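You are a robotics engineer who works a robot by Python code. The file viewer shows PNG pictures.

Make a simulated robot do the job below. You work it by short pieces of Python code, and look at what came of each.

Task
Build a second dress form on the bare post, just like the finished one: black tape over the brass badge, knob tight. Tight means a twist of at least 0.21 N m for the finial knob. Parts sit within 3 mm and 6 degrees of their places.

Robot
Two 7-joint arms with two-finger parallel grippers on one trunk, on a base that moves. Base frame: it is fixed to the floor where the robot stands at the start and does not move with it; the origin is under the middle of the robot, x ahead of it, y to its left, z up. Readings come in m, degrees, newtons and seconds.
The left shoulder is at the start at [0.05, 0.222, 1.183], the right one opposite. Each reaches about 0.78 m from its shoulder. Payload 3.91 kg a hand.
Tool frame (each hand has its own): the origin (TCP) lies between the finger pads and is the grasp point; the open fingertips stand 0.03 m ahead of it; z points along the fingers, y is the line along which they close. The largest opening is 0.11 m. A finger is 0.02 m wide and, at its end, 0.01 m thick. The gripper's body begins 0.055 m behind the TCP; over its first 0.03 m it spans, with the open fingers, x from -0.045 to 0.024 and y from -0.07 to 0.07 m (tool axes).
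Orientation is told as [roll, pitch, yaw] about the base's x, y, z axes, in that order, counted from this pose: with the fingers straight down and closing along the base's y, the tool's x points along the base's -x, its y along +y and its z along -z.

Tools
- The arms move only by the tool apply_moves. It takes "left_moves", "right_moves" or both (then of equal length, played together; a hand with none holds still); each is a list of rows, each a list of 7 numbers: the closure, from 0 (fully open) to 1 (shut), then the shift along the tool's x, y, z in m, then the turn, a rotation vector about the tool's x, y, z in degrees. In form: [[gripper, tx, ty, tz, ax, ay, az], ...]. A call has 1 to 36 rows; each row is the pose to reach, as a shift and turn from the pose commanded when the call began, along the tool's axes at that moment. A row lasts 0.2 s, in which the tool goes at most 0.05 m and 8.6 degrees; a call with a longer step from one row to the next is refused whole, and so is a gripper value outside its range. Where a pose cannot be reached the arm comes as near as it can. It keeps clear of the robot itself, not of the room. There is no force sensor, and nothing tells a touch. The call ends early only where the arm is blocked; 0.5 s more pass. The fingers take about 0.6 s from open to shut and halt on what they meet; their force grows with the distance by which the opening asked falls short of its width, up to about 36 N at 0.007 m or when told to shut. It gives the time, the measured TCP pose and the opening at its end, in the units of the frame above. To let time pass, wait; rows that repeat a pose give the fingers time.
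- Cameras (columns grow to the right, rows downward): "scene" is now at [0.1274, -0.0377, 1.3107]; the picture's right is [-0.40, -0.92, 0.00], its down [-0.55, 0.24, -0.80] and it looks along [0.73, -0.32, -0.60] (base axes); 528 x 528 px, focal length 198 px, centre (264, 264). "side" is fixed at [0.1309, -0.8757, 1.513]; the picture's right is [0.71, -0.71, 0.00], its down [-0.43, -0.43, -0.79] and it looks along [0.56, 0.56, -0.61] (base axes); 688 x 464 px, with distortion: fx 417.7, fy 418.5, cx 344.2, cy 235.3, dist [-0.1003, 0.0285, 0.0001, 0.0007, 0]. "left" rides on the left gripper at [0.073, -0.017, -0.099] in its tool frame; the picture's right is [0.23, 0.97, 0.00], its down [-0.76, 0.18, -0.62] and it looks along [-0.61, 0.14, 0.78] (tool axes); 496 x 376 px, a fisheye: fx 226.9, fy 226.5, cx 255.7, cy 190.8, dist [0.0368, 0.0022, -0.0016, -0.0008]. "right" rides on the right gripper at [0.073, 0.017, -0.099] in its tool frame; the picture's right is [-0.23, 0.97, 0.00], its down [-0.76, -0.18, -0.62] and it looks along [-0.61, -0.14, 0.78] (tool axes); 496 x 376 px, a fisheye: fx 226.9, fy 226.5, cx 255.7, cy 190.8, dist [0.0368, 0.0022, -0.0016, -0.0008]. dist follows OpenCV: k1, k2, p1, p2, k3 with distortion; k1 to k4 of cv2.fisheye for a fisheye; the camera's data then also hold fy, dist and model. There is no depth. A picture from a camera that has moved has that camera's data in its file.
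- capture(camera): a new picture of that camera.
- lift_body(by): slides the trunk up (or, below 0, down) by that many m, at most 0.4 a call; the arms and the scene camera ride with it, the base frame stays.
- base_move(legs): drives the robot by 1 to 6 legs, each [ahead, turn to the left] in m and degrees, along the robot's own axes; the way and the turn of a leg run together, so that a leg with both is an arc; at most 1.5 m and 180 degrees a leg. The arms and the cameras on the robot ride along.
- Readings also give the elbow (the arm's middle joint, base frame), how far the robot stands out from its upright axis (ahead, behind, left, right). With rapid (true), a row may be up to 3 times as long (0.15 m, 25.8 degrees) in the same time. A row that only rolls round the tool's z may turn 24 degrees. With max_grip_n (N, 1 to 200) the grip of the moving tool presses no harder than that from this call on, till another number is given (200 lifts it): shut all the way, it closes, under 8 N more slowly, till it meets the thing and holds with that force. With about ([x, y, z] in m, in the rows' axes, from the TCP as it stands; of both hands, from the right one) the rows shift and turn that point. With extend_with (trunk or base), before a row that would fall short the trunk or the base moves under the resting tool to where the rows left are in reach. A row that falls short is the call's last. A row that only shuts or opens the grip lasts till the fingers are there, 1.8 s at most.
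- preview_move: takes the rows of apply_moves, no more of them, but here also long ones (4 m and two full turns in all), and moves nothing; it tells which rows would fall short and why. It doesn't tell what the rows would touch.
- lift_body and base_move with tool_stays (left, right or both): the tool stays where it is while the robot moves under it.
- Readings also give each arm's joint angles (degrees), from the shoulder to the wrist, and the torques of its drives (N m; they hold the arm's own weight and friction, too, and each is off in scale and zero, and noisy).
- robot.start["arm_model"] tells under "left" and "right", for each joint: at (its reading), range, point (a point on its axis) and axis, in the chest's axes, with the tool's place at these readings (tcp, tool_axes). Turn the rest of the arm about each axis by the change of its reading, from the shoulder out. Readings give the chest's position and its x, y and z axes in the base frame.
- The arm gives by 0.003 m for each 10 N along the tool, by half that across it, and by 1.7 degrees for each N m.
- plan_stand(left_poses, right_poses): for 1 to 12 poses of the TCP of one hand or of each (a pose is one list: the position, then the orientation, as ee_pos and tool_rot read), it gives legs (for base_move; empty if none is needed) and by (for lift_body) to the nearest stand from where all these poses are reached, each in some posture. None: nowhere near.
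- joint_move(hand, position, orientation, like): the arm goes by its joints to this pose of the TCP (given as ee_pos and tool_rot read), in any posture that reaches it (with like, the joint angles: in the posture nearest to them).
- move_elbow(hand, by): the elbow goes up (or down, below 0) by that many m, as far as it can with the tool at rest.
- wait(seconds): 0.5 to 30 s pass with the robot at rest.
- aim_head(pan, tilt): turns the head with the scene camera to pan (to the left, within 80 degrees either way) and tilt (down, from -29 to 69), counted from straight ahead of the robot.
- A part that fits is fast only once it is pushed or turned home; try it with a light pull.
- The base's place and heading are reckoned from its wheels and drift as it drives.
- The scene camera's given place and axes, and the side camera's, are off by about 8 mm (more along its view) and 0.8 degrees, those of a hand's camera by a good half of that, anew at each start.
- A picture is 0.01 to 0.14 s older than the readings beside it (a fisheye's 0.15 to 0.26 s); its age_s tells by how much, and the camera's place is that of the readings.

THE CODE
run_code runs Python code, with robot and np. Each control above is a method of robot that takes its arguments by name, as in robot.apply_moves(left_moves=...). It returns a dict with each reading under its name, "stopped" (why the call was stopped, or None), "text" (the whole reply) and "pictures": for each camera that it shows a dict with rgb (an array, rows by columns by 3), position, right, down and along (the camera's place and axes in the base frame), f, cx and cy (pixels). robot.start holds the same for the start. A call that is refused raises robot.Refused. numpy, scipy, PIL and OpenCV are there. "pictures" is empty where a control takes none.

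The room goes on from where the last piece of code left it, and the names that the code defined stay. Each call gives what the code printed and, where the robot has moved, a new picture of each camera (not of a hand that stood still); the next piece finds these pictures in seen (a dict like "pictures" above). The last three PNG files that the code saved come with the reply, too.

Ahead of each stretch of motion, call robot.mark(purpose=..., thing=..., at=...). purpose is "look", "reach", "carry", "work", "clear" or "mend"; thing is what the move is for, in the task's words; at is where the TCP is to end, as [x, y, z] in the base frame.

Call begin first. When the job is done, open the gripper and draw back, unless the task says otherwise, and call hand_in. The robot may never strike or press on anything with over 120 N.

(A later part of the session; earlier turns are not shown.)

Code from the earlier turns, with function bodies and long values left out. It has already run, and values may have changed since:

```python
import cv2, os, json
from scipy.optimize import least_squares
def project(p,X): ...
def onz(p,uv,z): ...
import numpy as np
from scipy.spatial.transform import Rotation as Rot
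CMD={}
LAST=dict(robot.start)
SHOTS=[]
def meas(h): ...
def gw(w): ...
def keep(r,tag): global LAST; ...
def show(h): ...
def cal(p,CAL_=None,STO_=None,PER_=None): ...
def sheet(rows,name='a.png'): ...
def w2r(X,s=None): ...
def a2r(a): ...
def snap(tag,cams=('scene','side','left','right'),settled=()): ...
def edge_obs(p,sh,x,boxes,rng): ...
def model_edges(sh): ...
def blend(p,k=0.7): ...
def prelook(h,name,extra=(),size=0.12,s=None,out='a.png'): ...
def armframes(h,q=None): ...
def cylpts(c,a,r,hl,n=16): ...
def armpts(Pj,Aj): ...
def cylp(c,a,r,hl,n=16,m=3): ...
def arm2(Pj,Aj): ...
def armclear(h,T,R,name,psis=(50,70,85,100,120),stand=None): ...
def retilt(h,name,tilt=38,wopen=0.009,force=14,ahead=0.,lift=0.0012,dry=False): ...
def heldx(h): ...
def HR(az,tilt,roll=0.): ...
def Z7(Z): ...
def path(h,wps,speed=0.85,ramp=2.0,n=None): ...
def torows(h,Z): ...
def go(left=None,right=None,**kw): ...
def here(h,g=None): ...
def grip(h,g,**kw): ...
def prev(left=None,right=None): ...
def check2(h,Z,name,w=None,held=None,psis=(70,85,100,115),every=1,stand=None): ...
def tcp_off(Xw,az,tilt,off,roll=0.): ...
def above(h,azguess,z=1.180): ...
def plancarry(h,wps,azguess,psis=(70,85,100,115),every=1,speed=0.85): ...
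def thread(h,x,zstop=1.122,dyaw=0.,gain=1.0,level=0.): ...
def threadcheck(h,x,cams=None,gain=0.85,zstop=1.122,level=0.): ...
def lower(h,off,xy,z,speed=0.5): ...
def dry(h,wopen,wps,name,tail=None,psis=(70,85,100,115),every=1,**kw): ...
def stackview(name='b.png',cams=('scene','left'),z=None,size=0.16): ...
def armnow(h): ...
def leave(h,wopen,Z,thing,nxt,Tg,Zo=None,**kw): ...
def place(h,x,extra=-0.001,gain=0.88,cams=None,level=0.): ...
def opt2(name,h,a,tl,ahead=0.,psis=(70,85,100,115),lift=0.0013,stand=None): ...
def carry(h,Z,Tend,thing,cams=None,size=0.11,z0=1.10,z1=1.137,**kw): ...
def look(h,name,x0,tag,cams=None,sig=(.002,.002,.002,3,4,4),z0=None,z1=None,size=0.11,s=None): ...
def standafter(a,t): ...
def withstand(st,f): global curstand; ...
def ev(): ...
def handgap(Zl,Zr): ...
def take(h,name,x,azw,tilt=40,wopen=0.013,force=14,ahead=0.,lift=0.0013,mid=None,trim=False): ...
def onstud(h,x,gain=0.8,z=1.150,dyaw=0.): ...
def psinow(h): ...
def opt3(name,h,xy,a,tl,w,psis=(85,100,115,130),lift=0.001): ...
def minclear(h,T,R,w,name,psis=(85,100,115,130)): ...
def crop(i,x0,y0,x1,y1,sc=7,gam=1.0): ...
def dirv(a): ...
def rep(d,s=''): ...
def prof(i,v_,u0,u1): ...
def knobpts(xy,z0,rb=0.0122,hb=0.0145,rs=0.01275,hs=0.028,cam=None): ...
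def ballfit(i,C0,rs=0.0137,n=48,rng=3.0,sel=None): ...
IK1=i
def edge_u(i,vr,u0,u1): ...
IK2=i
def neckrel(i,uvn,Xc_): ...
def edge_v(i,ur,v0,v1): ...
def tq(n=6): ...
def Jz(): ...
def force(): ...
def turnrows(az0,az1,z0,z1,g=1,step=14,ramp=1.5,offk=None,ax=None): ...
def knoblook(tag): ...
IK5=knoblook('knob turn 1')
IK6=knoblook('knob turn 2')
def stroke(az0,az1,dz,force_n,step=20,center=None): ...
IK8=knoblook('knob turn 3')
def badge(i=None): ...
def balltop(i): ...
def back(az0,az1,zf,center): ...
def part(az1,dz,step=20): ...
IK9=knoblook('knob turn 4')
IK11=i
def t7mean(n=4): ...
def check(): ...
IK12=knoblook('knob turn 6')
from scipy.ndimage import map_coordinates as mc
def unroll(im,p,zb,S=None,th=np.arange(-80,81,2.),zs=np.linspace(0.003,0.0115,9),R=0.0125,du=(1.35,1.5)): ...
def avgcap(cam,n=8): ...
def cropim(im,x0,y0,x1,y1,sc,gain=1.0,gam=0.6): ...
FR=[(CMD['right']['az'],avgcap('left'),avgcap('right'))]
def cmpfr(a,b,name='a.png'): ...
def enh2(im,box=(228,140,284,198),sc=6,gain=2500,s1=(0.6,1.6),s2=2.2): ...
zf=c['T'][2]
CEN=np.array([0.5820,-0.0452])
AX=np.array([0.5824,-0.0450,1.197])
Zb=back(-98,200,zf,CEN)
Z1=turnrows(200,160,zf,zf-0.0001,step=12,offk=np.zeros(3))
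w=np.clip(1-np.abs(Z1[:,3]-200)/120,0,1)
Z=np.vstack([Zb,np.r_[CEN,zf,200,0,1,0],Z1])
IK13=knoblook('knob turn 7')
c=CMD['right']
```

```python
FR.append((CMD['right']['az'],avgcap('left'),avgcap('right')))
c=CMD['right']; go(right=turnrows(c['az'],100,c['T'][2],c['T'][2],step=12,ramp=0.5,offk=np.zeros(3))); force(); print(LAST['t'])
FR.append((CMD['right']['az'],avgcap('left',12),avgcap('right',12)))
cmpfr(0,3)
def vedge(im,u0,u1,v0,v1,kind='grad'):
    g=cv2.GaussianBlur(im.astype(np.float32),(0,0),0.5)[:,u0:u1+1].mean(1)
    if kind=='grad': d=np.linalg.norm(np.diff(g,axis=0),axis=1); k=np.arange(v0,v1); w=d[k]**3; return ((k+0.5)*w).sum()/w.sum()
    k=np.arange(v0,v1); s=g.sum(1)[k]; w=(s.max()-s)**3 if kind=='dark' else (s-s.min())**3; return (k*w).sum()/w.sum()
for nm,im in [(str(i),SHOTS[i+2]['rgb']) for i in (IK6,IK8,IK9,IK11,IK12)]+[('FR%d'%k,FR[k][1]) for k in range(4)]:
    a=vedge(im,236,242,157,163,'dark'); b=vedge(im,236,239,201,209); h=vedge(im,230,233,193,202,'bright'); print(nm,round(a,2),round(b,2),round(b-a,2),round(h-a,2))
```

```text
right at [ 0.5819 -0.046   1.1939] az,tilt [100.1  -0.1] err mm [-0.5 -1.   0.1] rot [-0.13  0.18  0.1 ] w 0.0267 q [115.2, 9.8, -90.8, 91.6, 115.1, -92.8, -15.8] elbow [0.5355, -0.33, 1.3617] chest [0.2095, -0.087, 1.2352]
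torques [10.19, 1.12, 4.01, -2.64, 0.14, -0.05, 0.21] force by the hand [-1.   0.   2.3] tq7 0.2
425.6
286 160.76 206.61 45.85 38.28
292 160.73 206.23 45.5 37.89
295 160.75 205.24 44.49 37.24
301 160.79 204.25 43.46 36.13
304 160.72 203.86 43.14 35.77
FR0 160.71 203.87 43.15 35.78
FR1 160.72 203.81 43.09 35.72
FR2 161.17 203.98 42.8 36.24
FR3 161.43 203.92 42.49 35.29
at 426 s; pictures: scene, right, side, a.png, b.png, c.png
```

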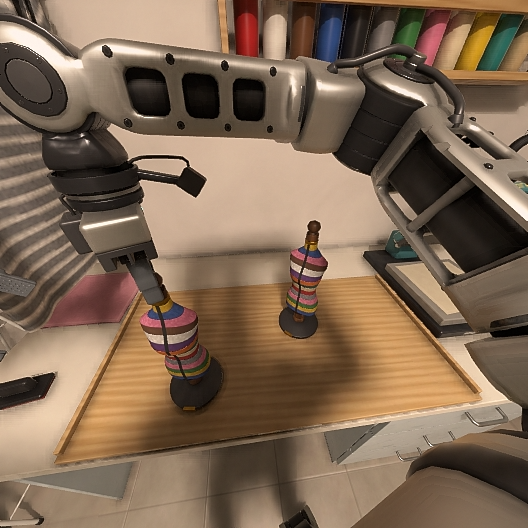

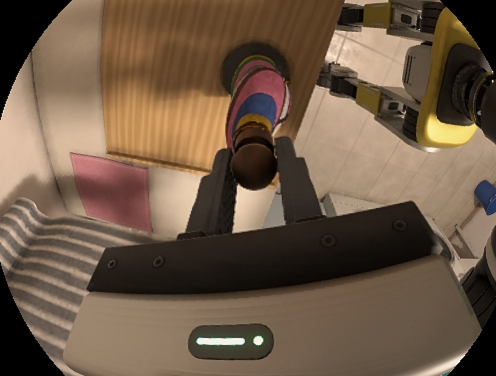

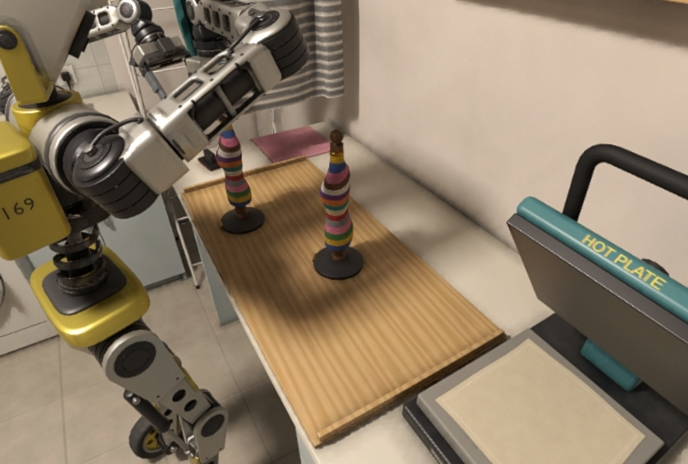

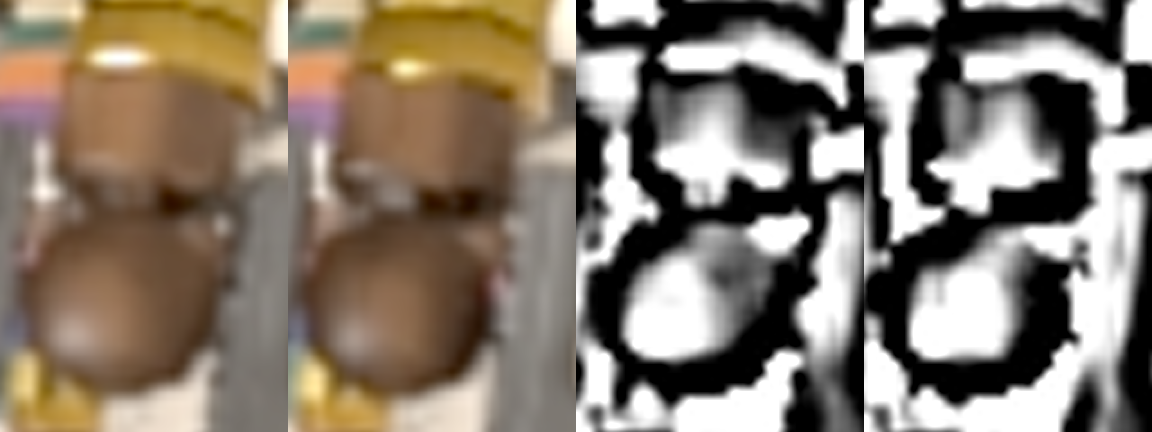

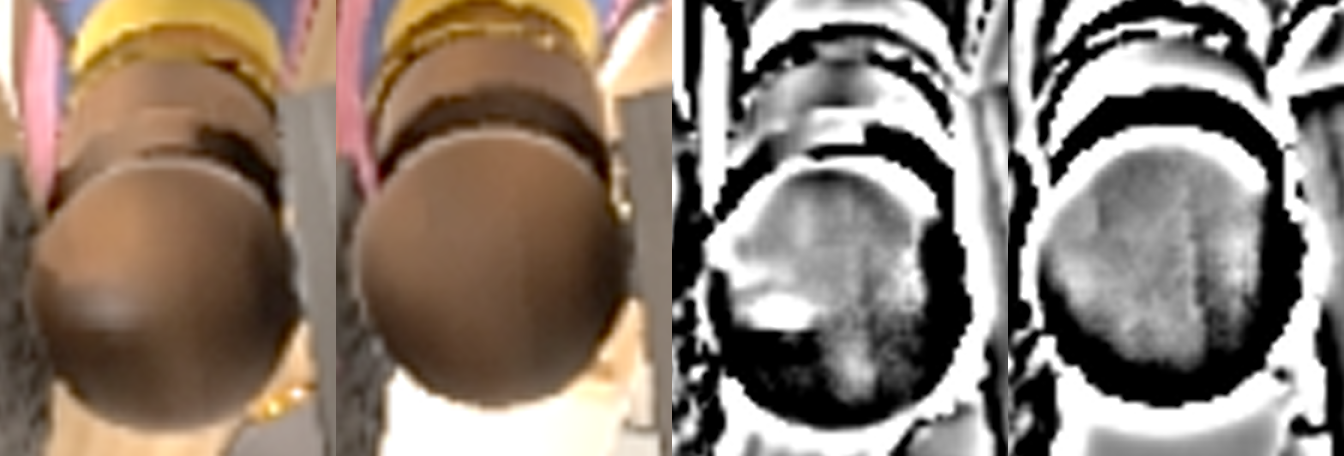

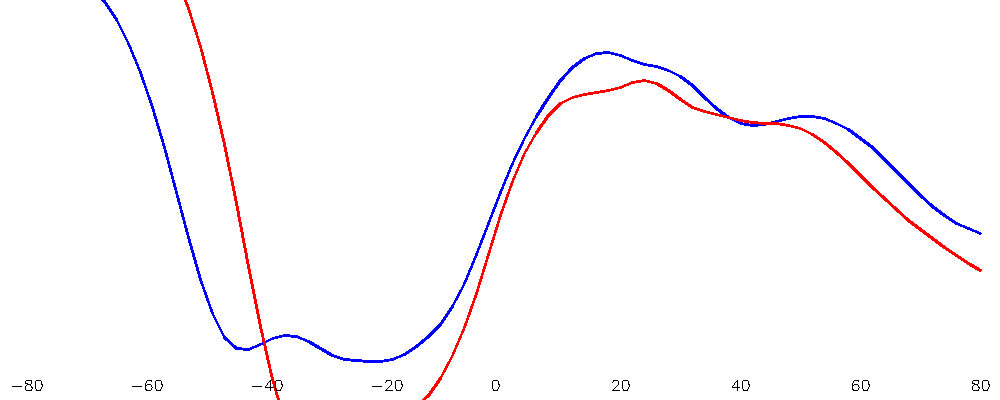

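```python
s=snap('knob shift',('right','scene','left','side'),settled=('left','right')); i=s['right']['id']; IK14=i
sheet([[crop(j+1,125,262,235,420,5,0.8) for j in (IK12,IK13,IK14)]],'a.png')
sheet([[crop(j+2,215,0,310,215,4,0.7) for j in (IK12,IK13,IK14)]],'b.png')
sheet([[crop(j,205,35,305,200,5,0.7) for j in (IK5,IK13,IK14)]],'c.png')
print(badge(IK12+2),badge(IK14+2),LAST['right_joint torques'])
```

```text
right #310 TCP by camera data - cmd mm [ 0.8 -1.4 -1.1] [-0.11  0.05  0.13]
left #312 TCP by camera data - cmd mm [0.2 1.6 0.8] [-0.27  0.01  0.03]
(array([240.6434,  10.1597]), np.float64(3.3722411806575403)) (array([241.3843,   9.6593]), np.float64(3.0022962348480244)) [10.19, 1.12, 4.01, -2.64, 0.14, -0.05, 0.21]
at 426 s; pictures: a.png, b.png, c.png
```

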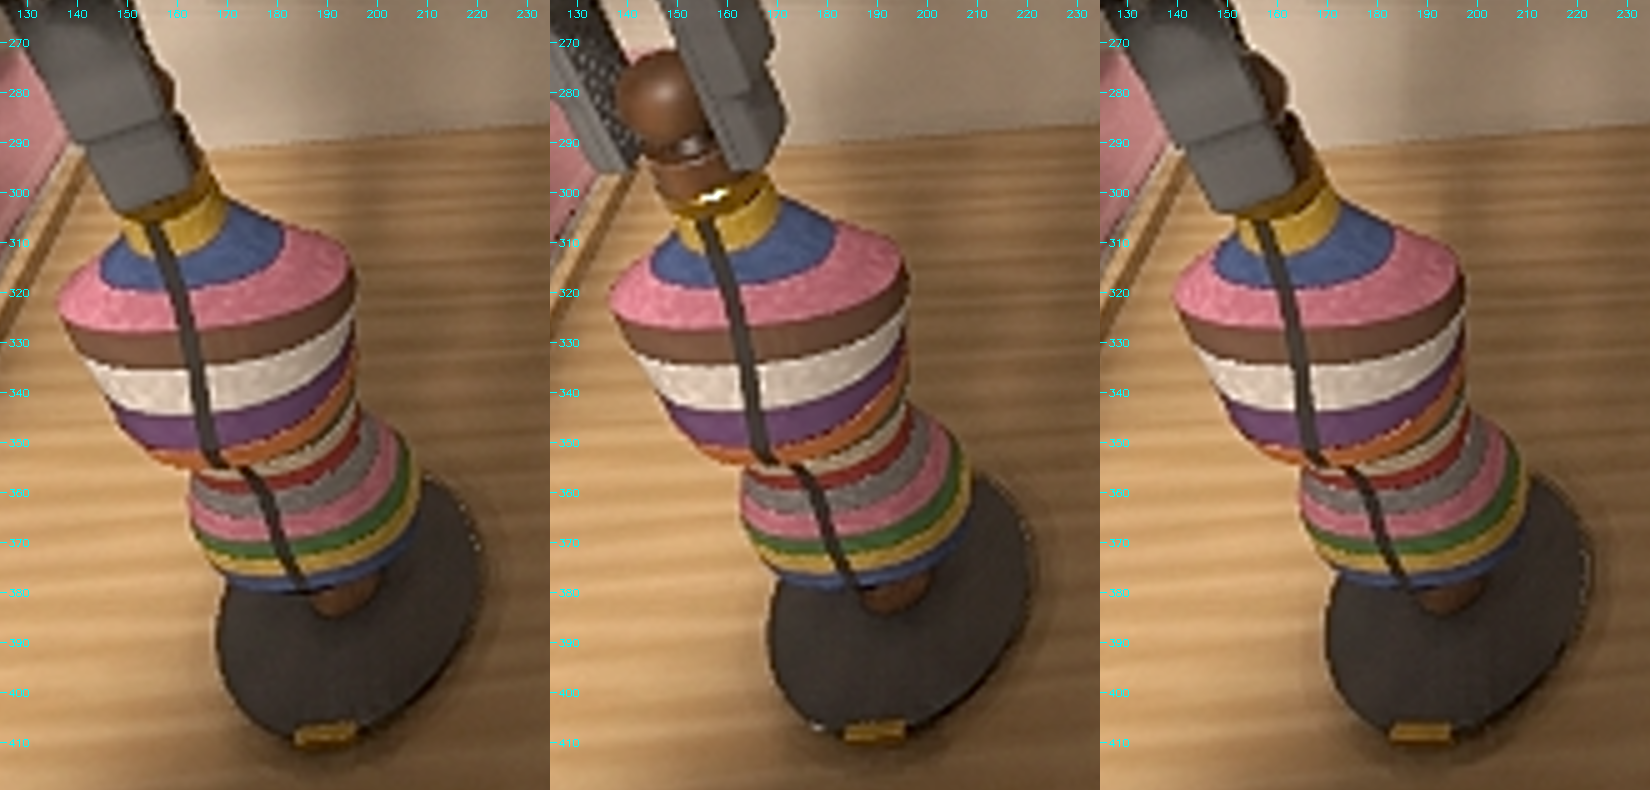

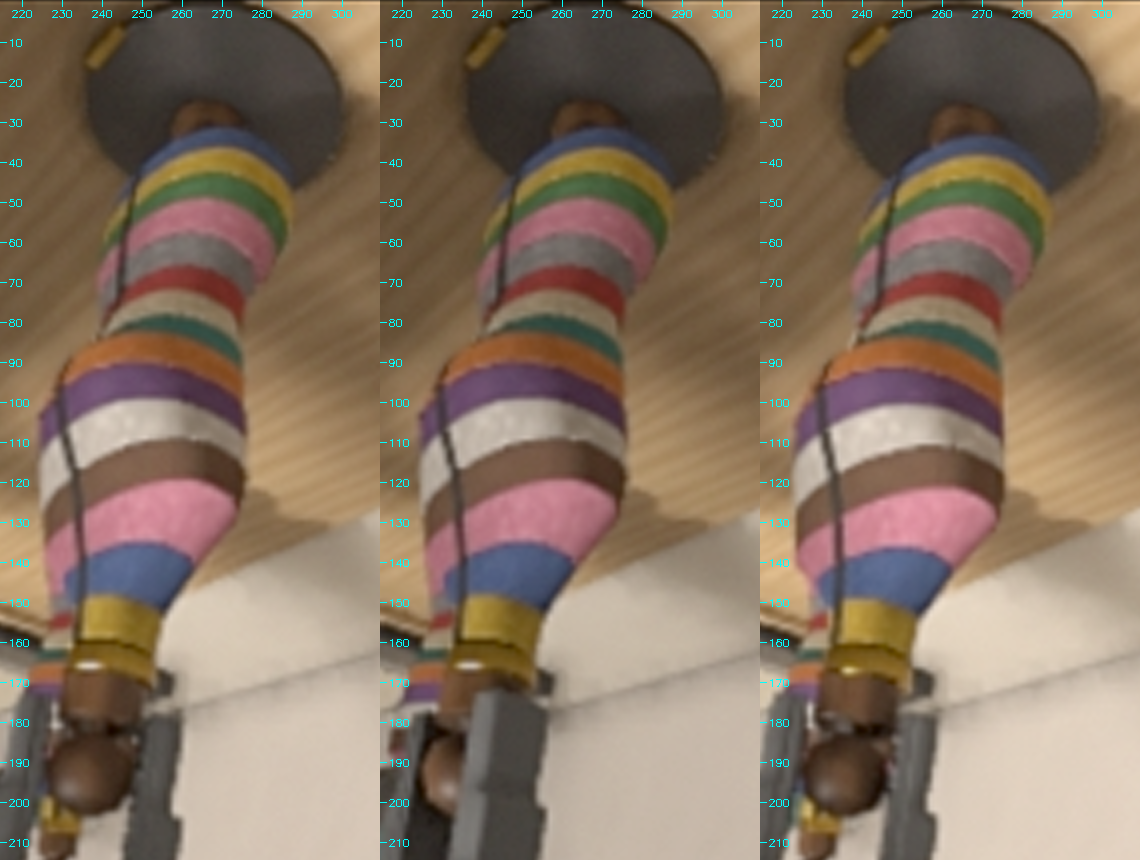

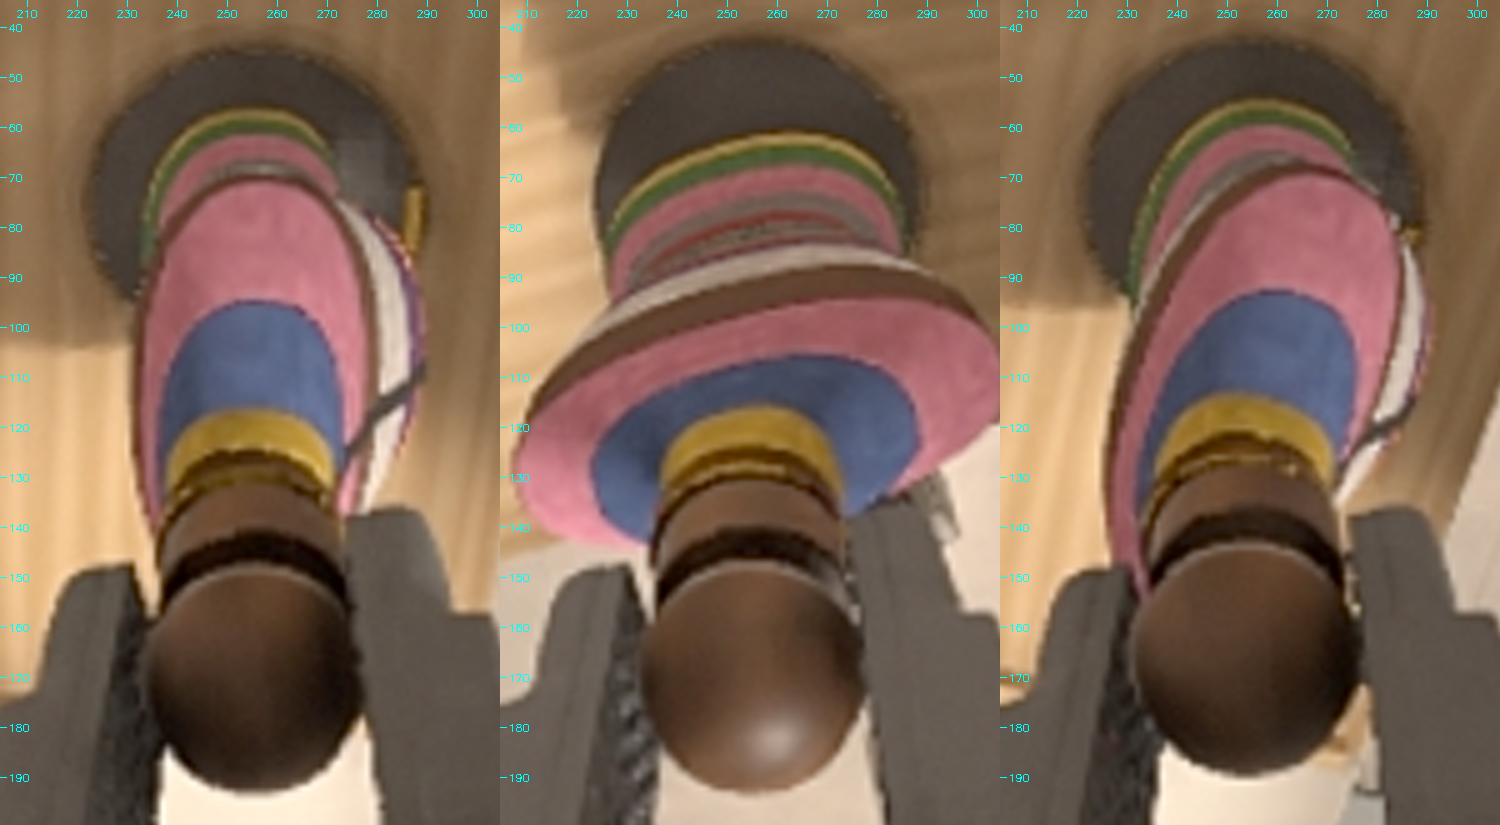

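```python
for i in (IK12,IK13,IK14):
    p=SHOTS[i]; uv,r,e=ballfit(i,np.r_[0.5812,-0.047 if i!=IK14 else -0.050,1.1795],sel=np.r_[40:141:8,220:321:8]); B_=onz(cal(p),uv,1.1795)[0]; print(i,uv.round(2),round(r,2),B_,p['Rc'].T@(w2r(B_)-p['Tc']))
def foot(i,guess):
    """centre of the foot's top face and heading of the badge, from the left camera"""
    p=cal(SHOTS[i]); im=cv2.GaussianBlur(p['rgb'].astype(np.float32),(0,0),0.6); P=[]
    for t in np.r_[-30:111:6,200:215:6]:
        rr=np.arange(0.049,0.066,0.0003); X=np.c_[guess[0]+rr*np.cos(np.radians(t)),guess[1]+rr*np.sin(np.radians(t)),np.full(len(rr),0.884)]; uv=project(p,X)
        if uv[:,1].min()<1: continue
        val=mc(im[...,0]-im[...,2],[uv[:,1],uv[:,0]],order=3); P.append(X[np.argmax(np.gradient(val))])
    P=np.array(P); s_=least_squares(lambda y:np.linalg.norm(P[:,:2]-y[:2],axis=1)-y[2],np.r_[guess,0.057],loss='soft_l1',f_scale=0.0005)
    return s_.x,len(P)
for i in (IK12,IK13,IK14):
    p=cal(SHOTS[i+1]); 
    sub=p['rgb'][402:414,178:202].astype(float); y=(sub[...,1]-sub[...,2]); w=np.clip(y-38,0,None); vv,uu=np.mgrid[402:414,178:202]; b=np.array([(uu*w).sum(),(vv*w).sum()])/w.sum()
    Bd=onz(p,b,0.882)[0]; im=p['rgb'].astype(float)
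    l=edge_u(i+1,(387,391),164,173); r_=edge_u(i+1,(371,375),217,226); L=onz(p,np.array([l,389.]),0.884)[0]; R_=onz(p,np.array([r_,373.]),0.884)[0]
    print(i,b.round(2),Bd,round(l,2),round(r_,2),(L+R_)/2, np.degrees(np.arctan2(*(Bd-(L+R_)/2)[1::-1])))
```

```text
304 [255.2  170.69] 23.02 [ 0.5815 -0.0483  1.1795] [-0.0015 -0.0004  0.0142]
307 [254.86 169.92] 23.36 [ 0.5819 -0.0454  1.1795] [-0.0007 -0.0004  0.0139]
310 [253.79 166.22] 23.47 [ 0.582  -0.0493  1.1795] [ 0.0024 -0.0003  0.0133]
304 [190.86 408.  ] [ 0.5266 -0.0354  0.882 ] 167.5 220.95 [ 0.5762 -0.0494  0.884 ] 164.33136649181503
307 [187.26 408.21] [ 0.5286 -0.0285  0.882 ] 167.74 221.91 [ 0.5753 -0.0506  0.884 ] 154.72860314258415
310 [187.76 408.15] [ 0.5286 -0.0295  0.882 ] 169.43 222.68 [ 0.5748 -0.0532  0.884 ] 152.7754160183051
at 426 s; pictures: none, as the robot has not moved
```

```python
c=CMD['right']; AX=c['T']+c['R']@np.array([0.0030,0.0,0]); print(AX); zf=1.1915; g=gw(0.038)
robot.mark(purpose='work',thing='finial knob',at=[float(AX[0]),float(AX[1]),1.187])
Z=turnrows(100,125,zf,zf,g=g,step=12,offk=np.zeros(3)); Z=np.vstack([np.r_[c['T'],100,0,g,0],Z]); Z[1,:3]=(Z[1,:3]+c['T'])/2
go(right=Z); force(); TQ1=np.array(LAST['right_joint torques'])
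IK15=knoblook('knob regrip'); p=SHOTS[IK15]
uv,r,e=ballfit(IK15,np.r_[0.582,-0.0495,1.1795]); B_=onz(cal(p),uv,1.1795)[0]; print(uv,r,e,B_,p['Rc'].T@(w2r(B_)-p['Tc']))
```

```text
[ 0.5829 -0.048   1.1938]
right at [ 0.5826 -0.0469  1.1923] az,tilt [124.9  -0.1] err mm [-0.3  1.1  0.8] rot [-0.2   0.11 -0.1 ] w 0.0379 q [112.6, 10.4, -88.2, 92.3, 112.6, -94.9, -39.5] elbow [0.5403, -0.3313, 1.3486] chest [0.2093, -0.087, 1.2352]
torques [9.13, 1.48, 3.81, -1.51, -0.01, 0.04, 0.03] force by the hand [-0.8  0.3  0.2] tq7 0.02
right #314 TCP by camera data - cmd mm [ 1.2 -0.1 -1.5] [-0.04  0.11 -0.1 ]
left #316 TCP by camera data - cmd mm [0.  1.5 0.9] [-0.27  0.    0.02]
[255.0915 171.1449] 23.413602361810174 0.18499692296642145 [ 0.5825 -0.0493  1.1795] [0.0006 0.     0.0105]
at 428 s; pictures: scene, right, side, a.png, b.png
```

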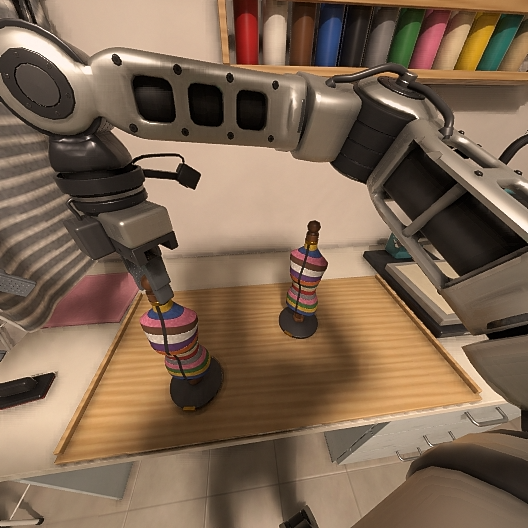

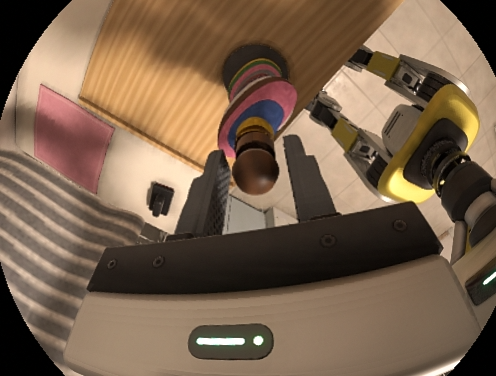

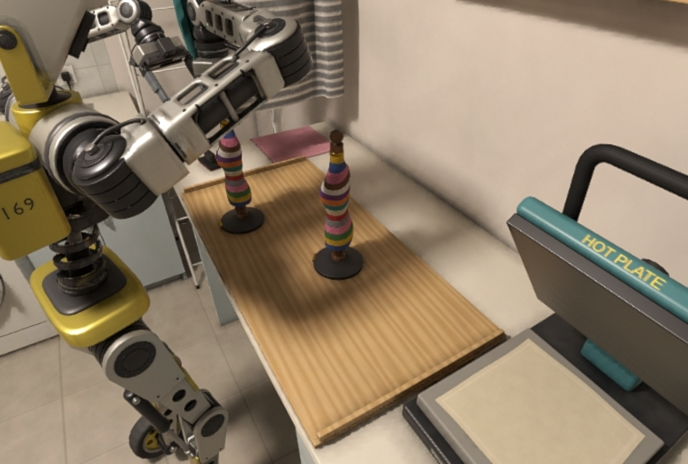

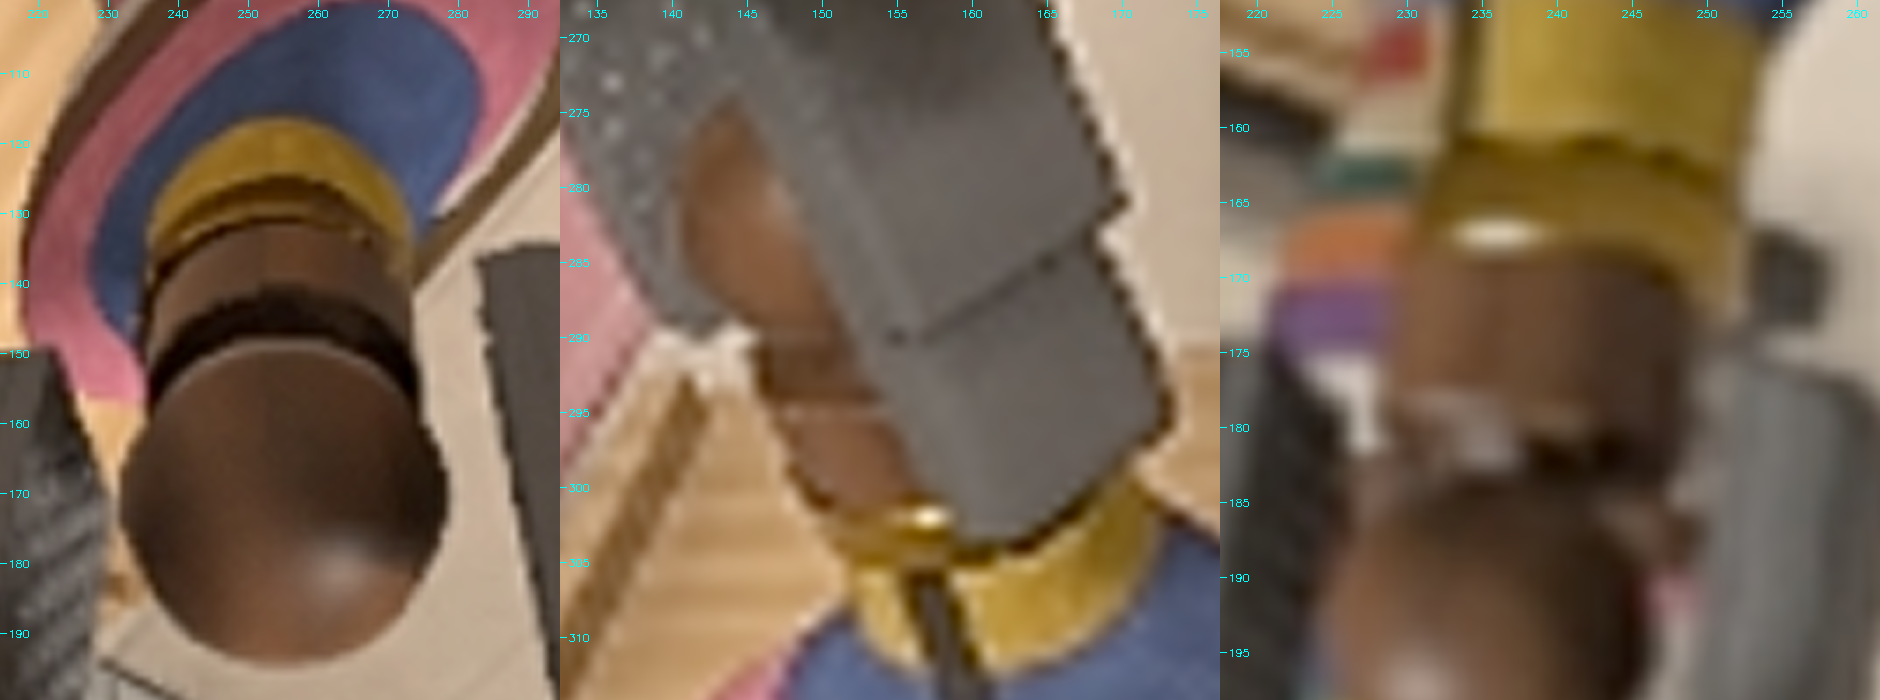

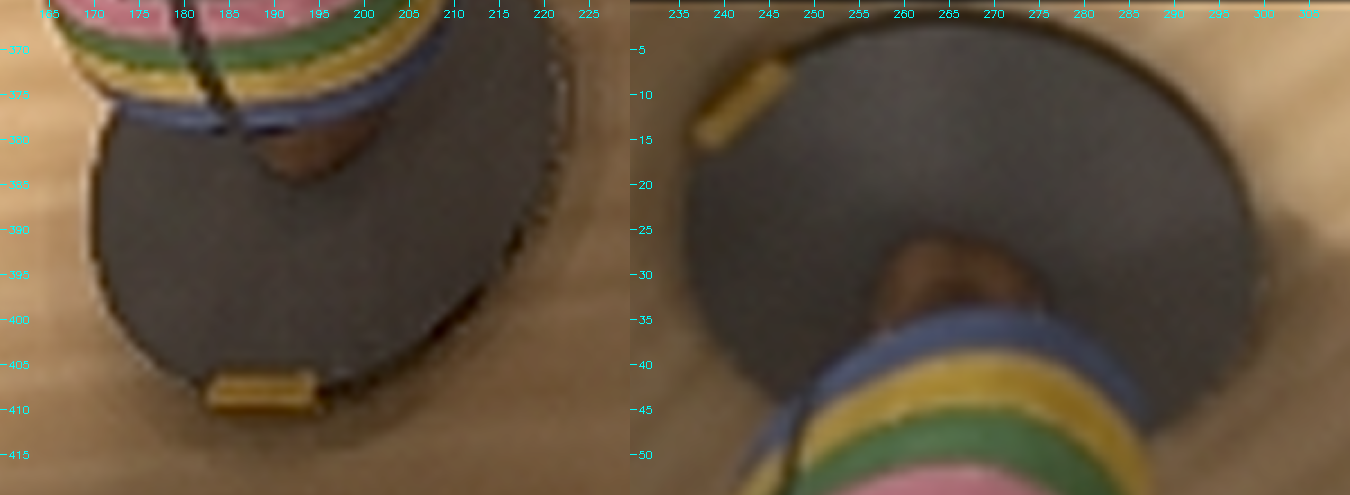

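```python
def standpose(n=4):
    im=avgcap('scene',n); im=cv2.GaussianBlur(im,(0,0),0.4)
    def eu(vr,u0,u1):
        row=im[vr[0]:vr[1]+1].mean(0); g=np.linalg.norm(np.diff(row,axis=0),axis=1); k=np.arange(u0,u1); w=g[k]**3; return ((k+0.5)*w).sum()/w.sum()
    row=(im[406:409,:,1]-im[406:409,:,2]).mean(0); k=np.arange(174,203); w=np.clip(row[k]-22,0,12); bc=(k*w).sum()/w.sum()
    l=eu((387,391),164,175); r_=eu((371,375),217,228); t=eu((338,341),158,164); t2=eu((338,341),164,170)
    print('badge u %.2f foot %.2f %.2f  badge-foot %.2f  tape %.2f'%(bc,l,r_,bc-(l+r_)/2,(t+t2)/2)); return bc-(l+r_)/2
b0=standpose()
c=CMD['right']; P=c['T'].copy(); az=c['az']
Z=[np.r_[P,az,0,1,0],np.r_[P-[0,0,0.0025],az,0,1,0],np.r_[P-[0,0,0.005],az,0,1,0]]+[np.r_[P-[0,0,0.005],az-d,0,1,0] for d in (2,6,10,12)]
go(right=Z,max_grip_n=30); TQ0=TQ1.copy(); force(); b1=standpose()
IK16=knoblook('knob tighten 1'); print(ballfit(IK16,np.r_[0.5825,-0.0493,1.1795],sel=np.r_[40:141:8,220:321:8]))
```

```text
badge u 187.76 foot 169.49 223.30  badge-foot -8.64  tape 165.05
right at [ 0.5816 -0.0495  1.191 ] az,tilt [113.9   0.2] err mm [-1.3 -1.5  4.5] rot [ 0.26 -0.1   0.9 ] w 0.0259 q [114.0, 10.7, -89.9, 92.5, 113.8, -93.1, -29.1] elbow [0.535, -0.3328, 1.3556] chest [0.2075, -0.0871, 1.2346]
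torques [6.83, 1.23, 1.63, -1.05, 0.0, -0.44, 0.32] force by the hand [-0.2 -2.4 -6.5] tq7 0.29
badge u 188.06 foot 169.49 222.65  badge-foot -8.02  tape 165.28
right #317 TCP by camera data - cmd mm [ 1.1 -1.   2.4] [ 0.3  -0.11  0.79]
left #319 TCP by camera data - cmd mm [-1.   1.1  2.2] [-0.18 -0.04  0.05]
(array([254.8217, 172.5574]), np.float64(23.793843679095126), np.float64(0.11059710376586906))
at 430 s; pictures: scene, right, side, a.png, b.png
```

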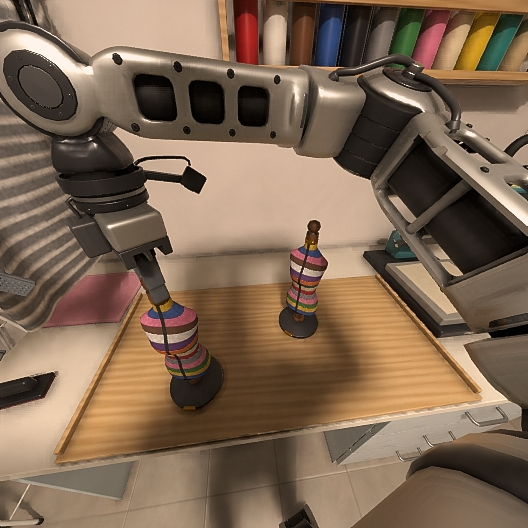

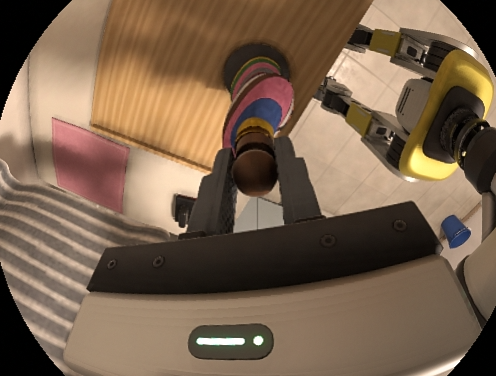

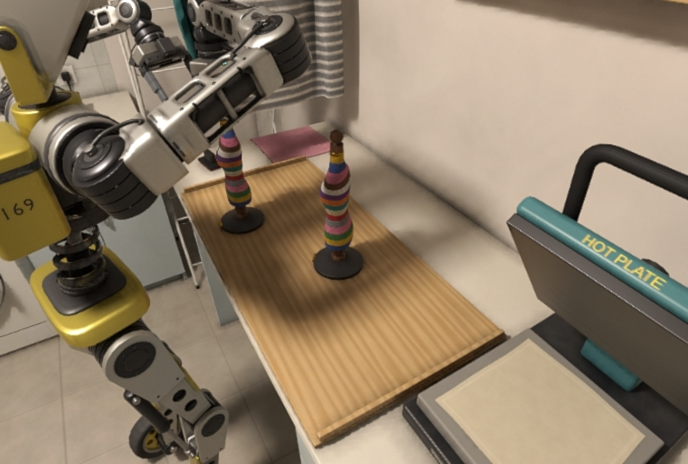

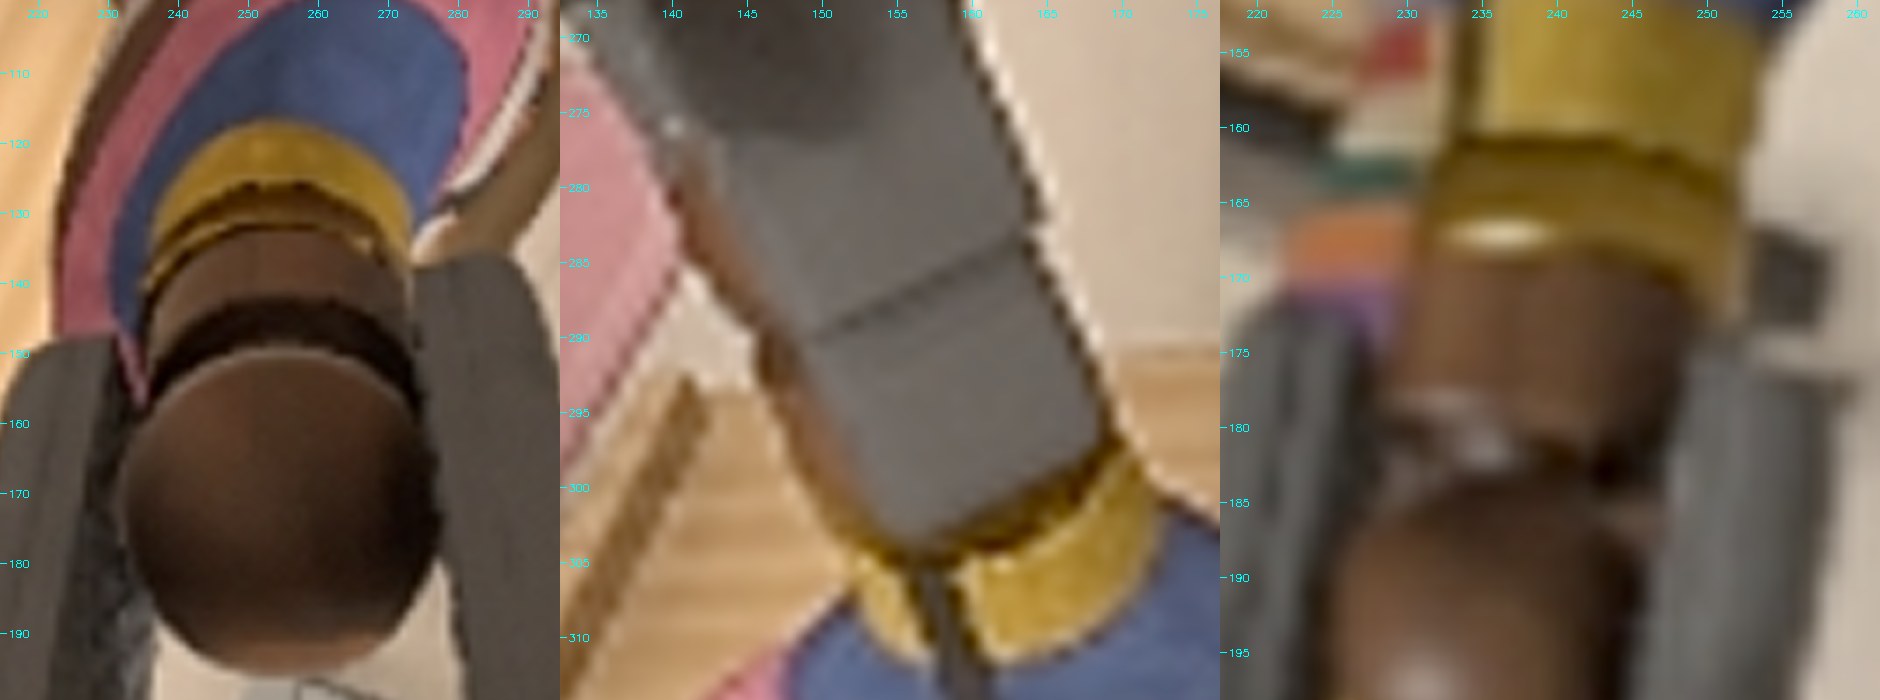

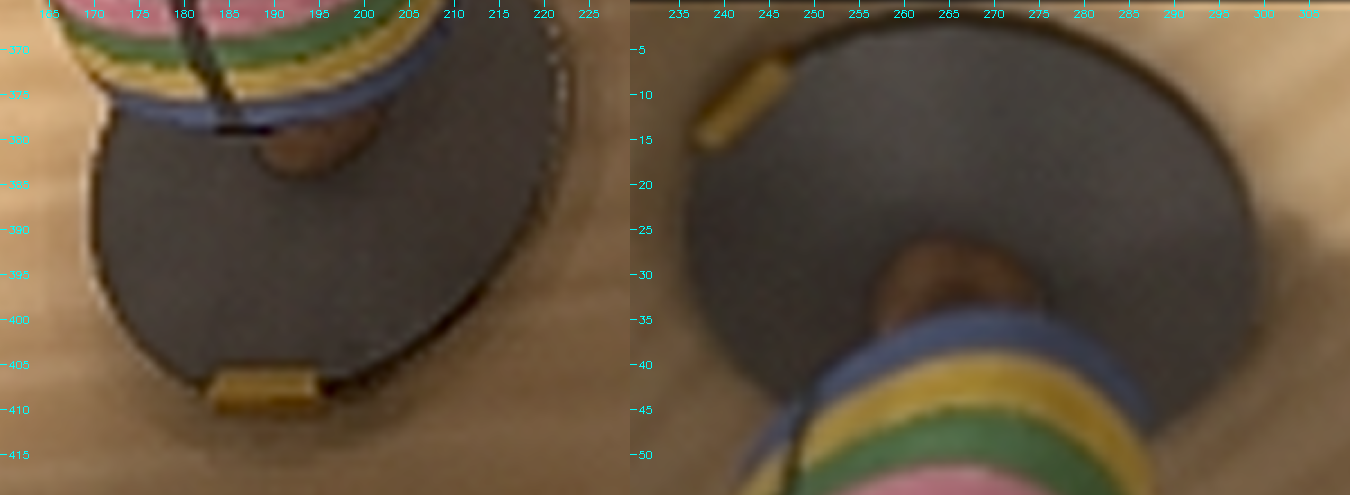

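```python
for k in range(3):
    r=robot.wait(seconds=0.5); keep(r,''); T_,R_=meas('right'); print(LAST['right_joint torques'],LAST['right_joint angles'][6],np.degrees(Rot.from_matrix(R_@CMD['right']['R'].T).as_rotvec()).round(2),LAST['right_gripper_width'])
FR.append((CMD['right']['az'],avgcap('left',12),avgcap('right',12)))
```

```text
[7.02, 0.95, 1.68, -1.23, -0.01, -0.45, 0.28] -28.9 [ 0.35 -0.07  0.5 ] 0.0256
[6.95, 1.06, 1.8, -1.1, -0.03, -0.45, 0.24] -28.9 [ 0.35 -0.07  0.5 ] 0.0256
[6.96, 0.96, 1.54, -0.97, -0.05, -0.46, 0.17] -28.8 [ 0.35 -0.07  0.4 ] 0.0256
at 431 s; pictures: scene, side
```

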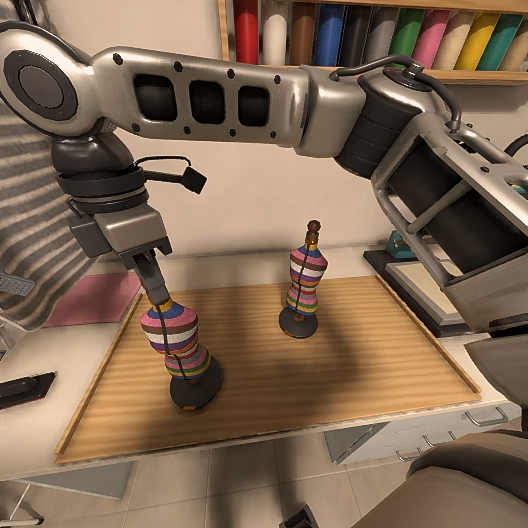

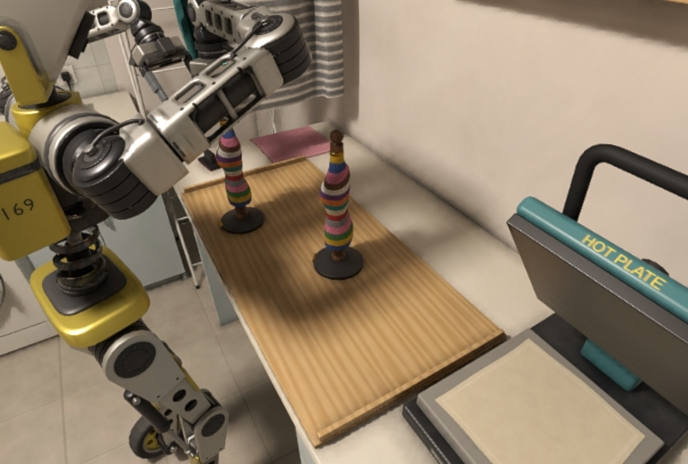

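```python
c=CMD['right']; P=c['T']-[0,0,0.002]; az=c['az']
Z=[np.r_[P,az,0,1,0]]+[np.r_[P,az-d,0,1,0] for d in (2,5,8,10)]
go(right=Z,max_grip_n=34); force(); b2=standpose()
for k in range(2):
    r=robot.wait(seconds=0.5); keep(r,''); T_,R_=meas('right'); print(LAST['right_joint torques'],LAST['right_joint angles'][6],np.degrees(Rot.from_matrix(R_@CMD['right']['R'].T).as_rotvec()).round(2),LAST['right_gripper_width'])
FR.append((CMD['right']['az'],avgcap('left',12),avgcap('right',12)))
IK17=knoblook('knob tighten 2'); print(ballfit(IK17,np.r_[0.5825,-0.0493,1.1795],sel=np.r_[40:141:8,220:321:8]))
sheet([[cropim(FR[k][1],224,156,256,208,13,1.6) for k in (3,4,5)]],'c.png')
```

```text
right at [ 0.5828 -0.0489  1.1896] az,tilt [103.8   0.2] err mm [-0.1 -0.9  5.1] rot [ 0.26 -0.25  0.8 ] w 0.0257 q [114.6, 10.6, -90.7, 92.7, 114.2, -92.5, -19.2] elbow [0.5395, -0.334, 1.3599] chest [0.2077, -0.0872, 1.2346]
torques [7.1, 0.65, 1.68, -0.91, 0.4, -0.71, 0.48] force by the hand [-2.2 -3.4 -5.9] tq7 0.45
badge u 188.13 foot 169.49 223.27  badge-foot -8.25  tape 164.99
[6.96, 0.42, 1.66, -0.63, 0.28, -0.58, 0.43] -19.0 [ 0.17 -0.27  0.6 ] 0.0258
[6.92, 0.53, 1.49, -0.65, 0.27, -0.58, 0.31] -18.9 [ 0.17 -0.27  0.5 ] 0.0258
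right #320 TCP by camera data - cmd mm [ 1.  -1.3  4.3] [ 0.15 -0.29  0.66]
left #322 TCP by camera data - cmd mm [-0.7  1.1  2.1] [-0.18 -0.03  0.04]
(array([254.8068, 173.1576]), np.float64(23.8617619536249), np.float64(0.10771097538861696))
at 434 s; pictures: scene, right, side, a.png, b.png, c.png
```

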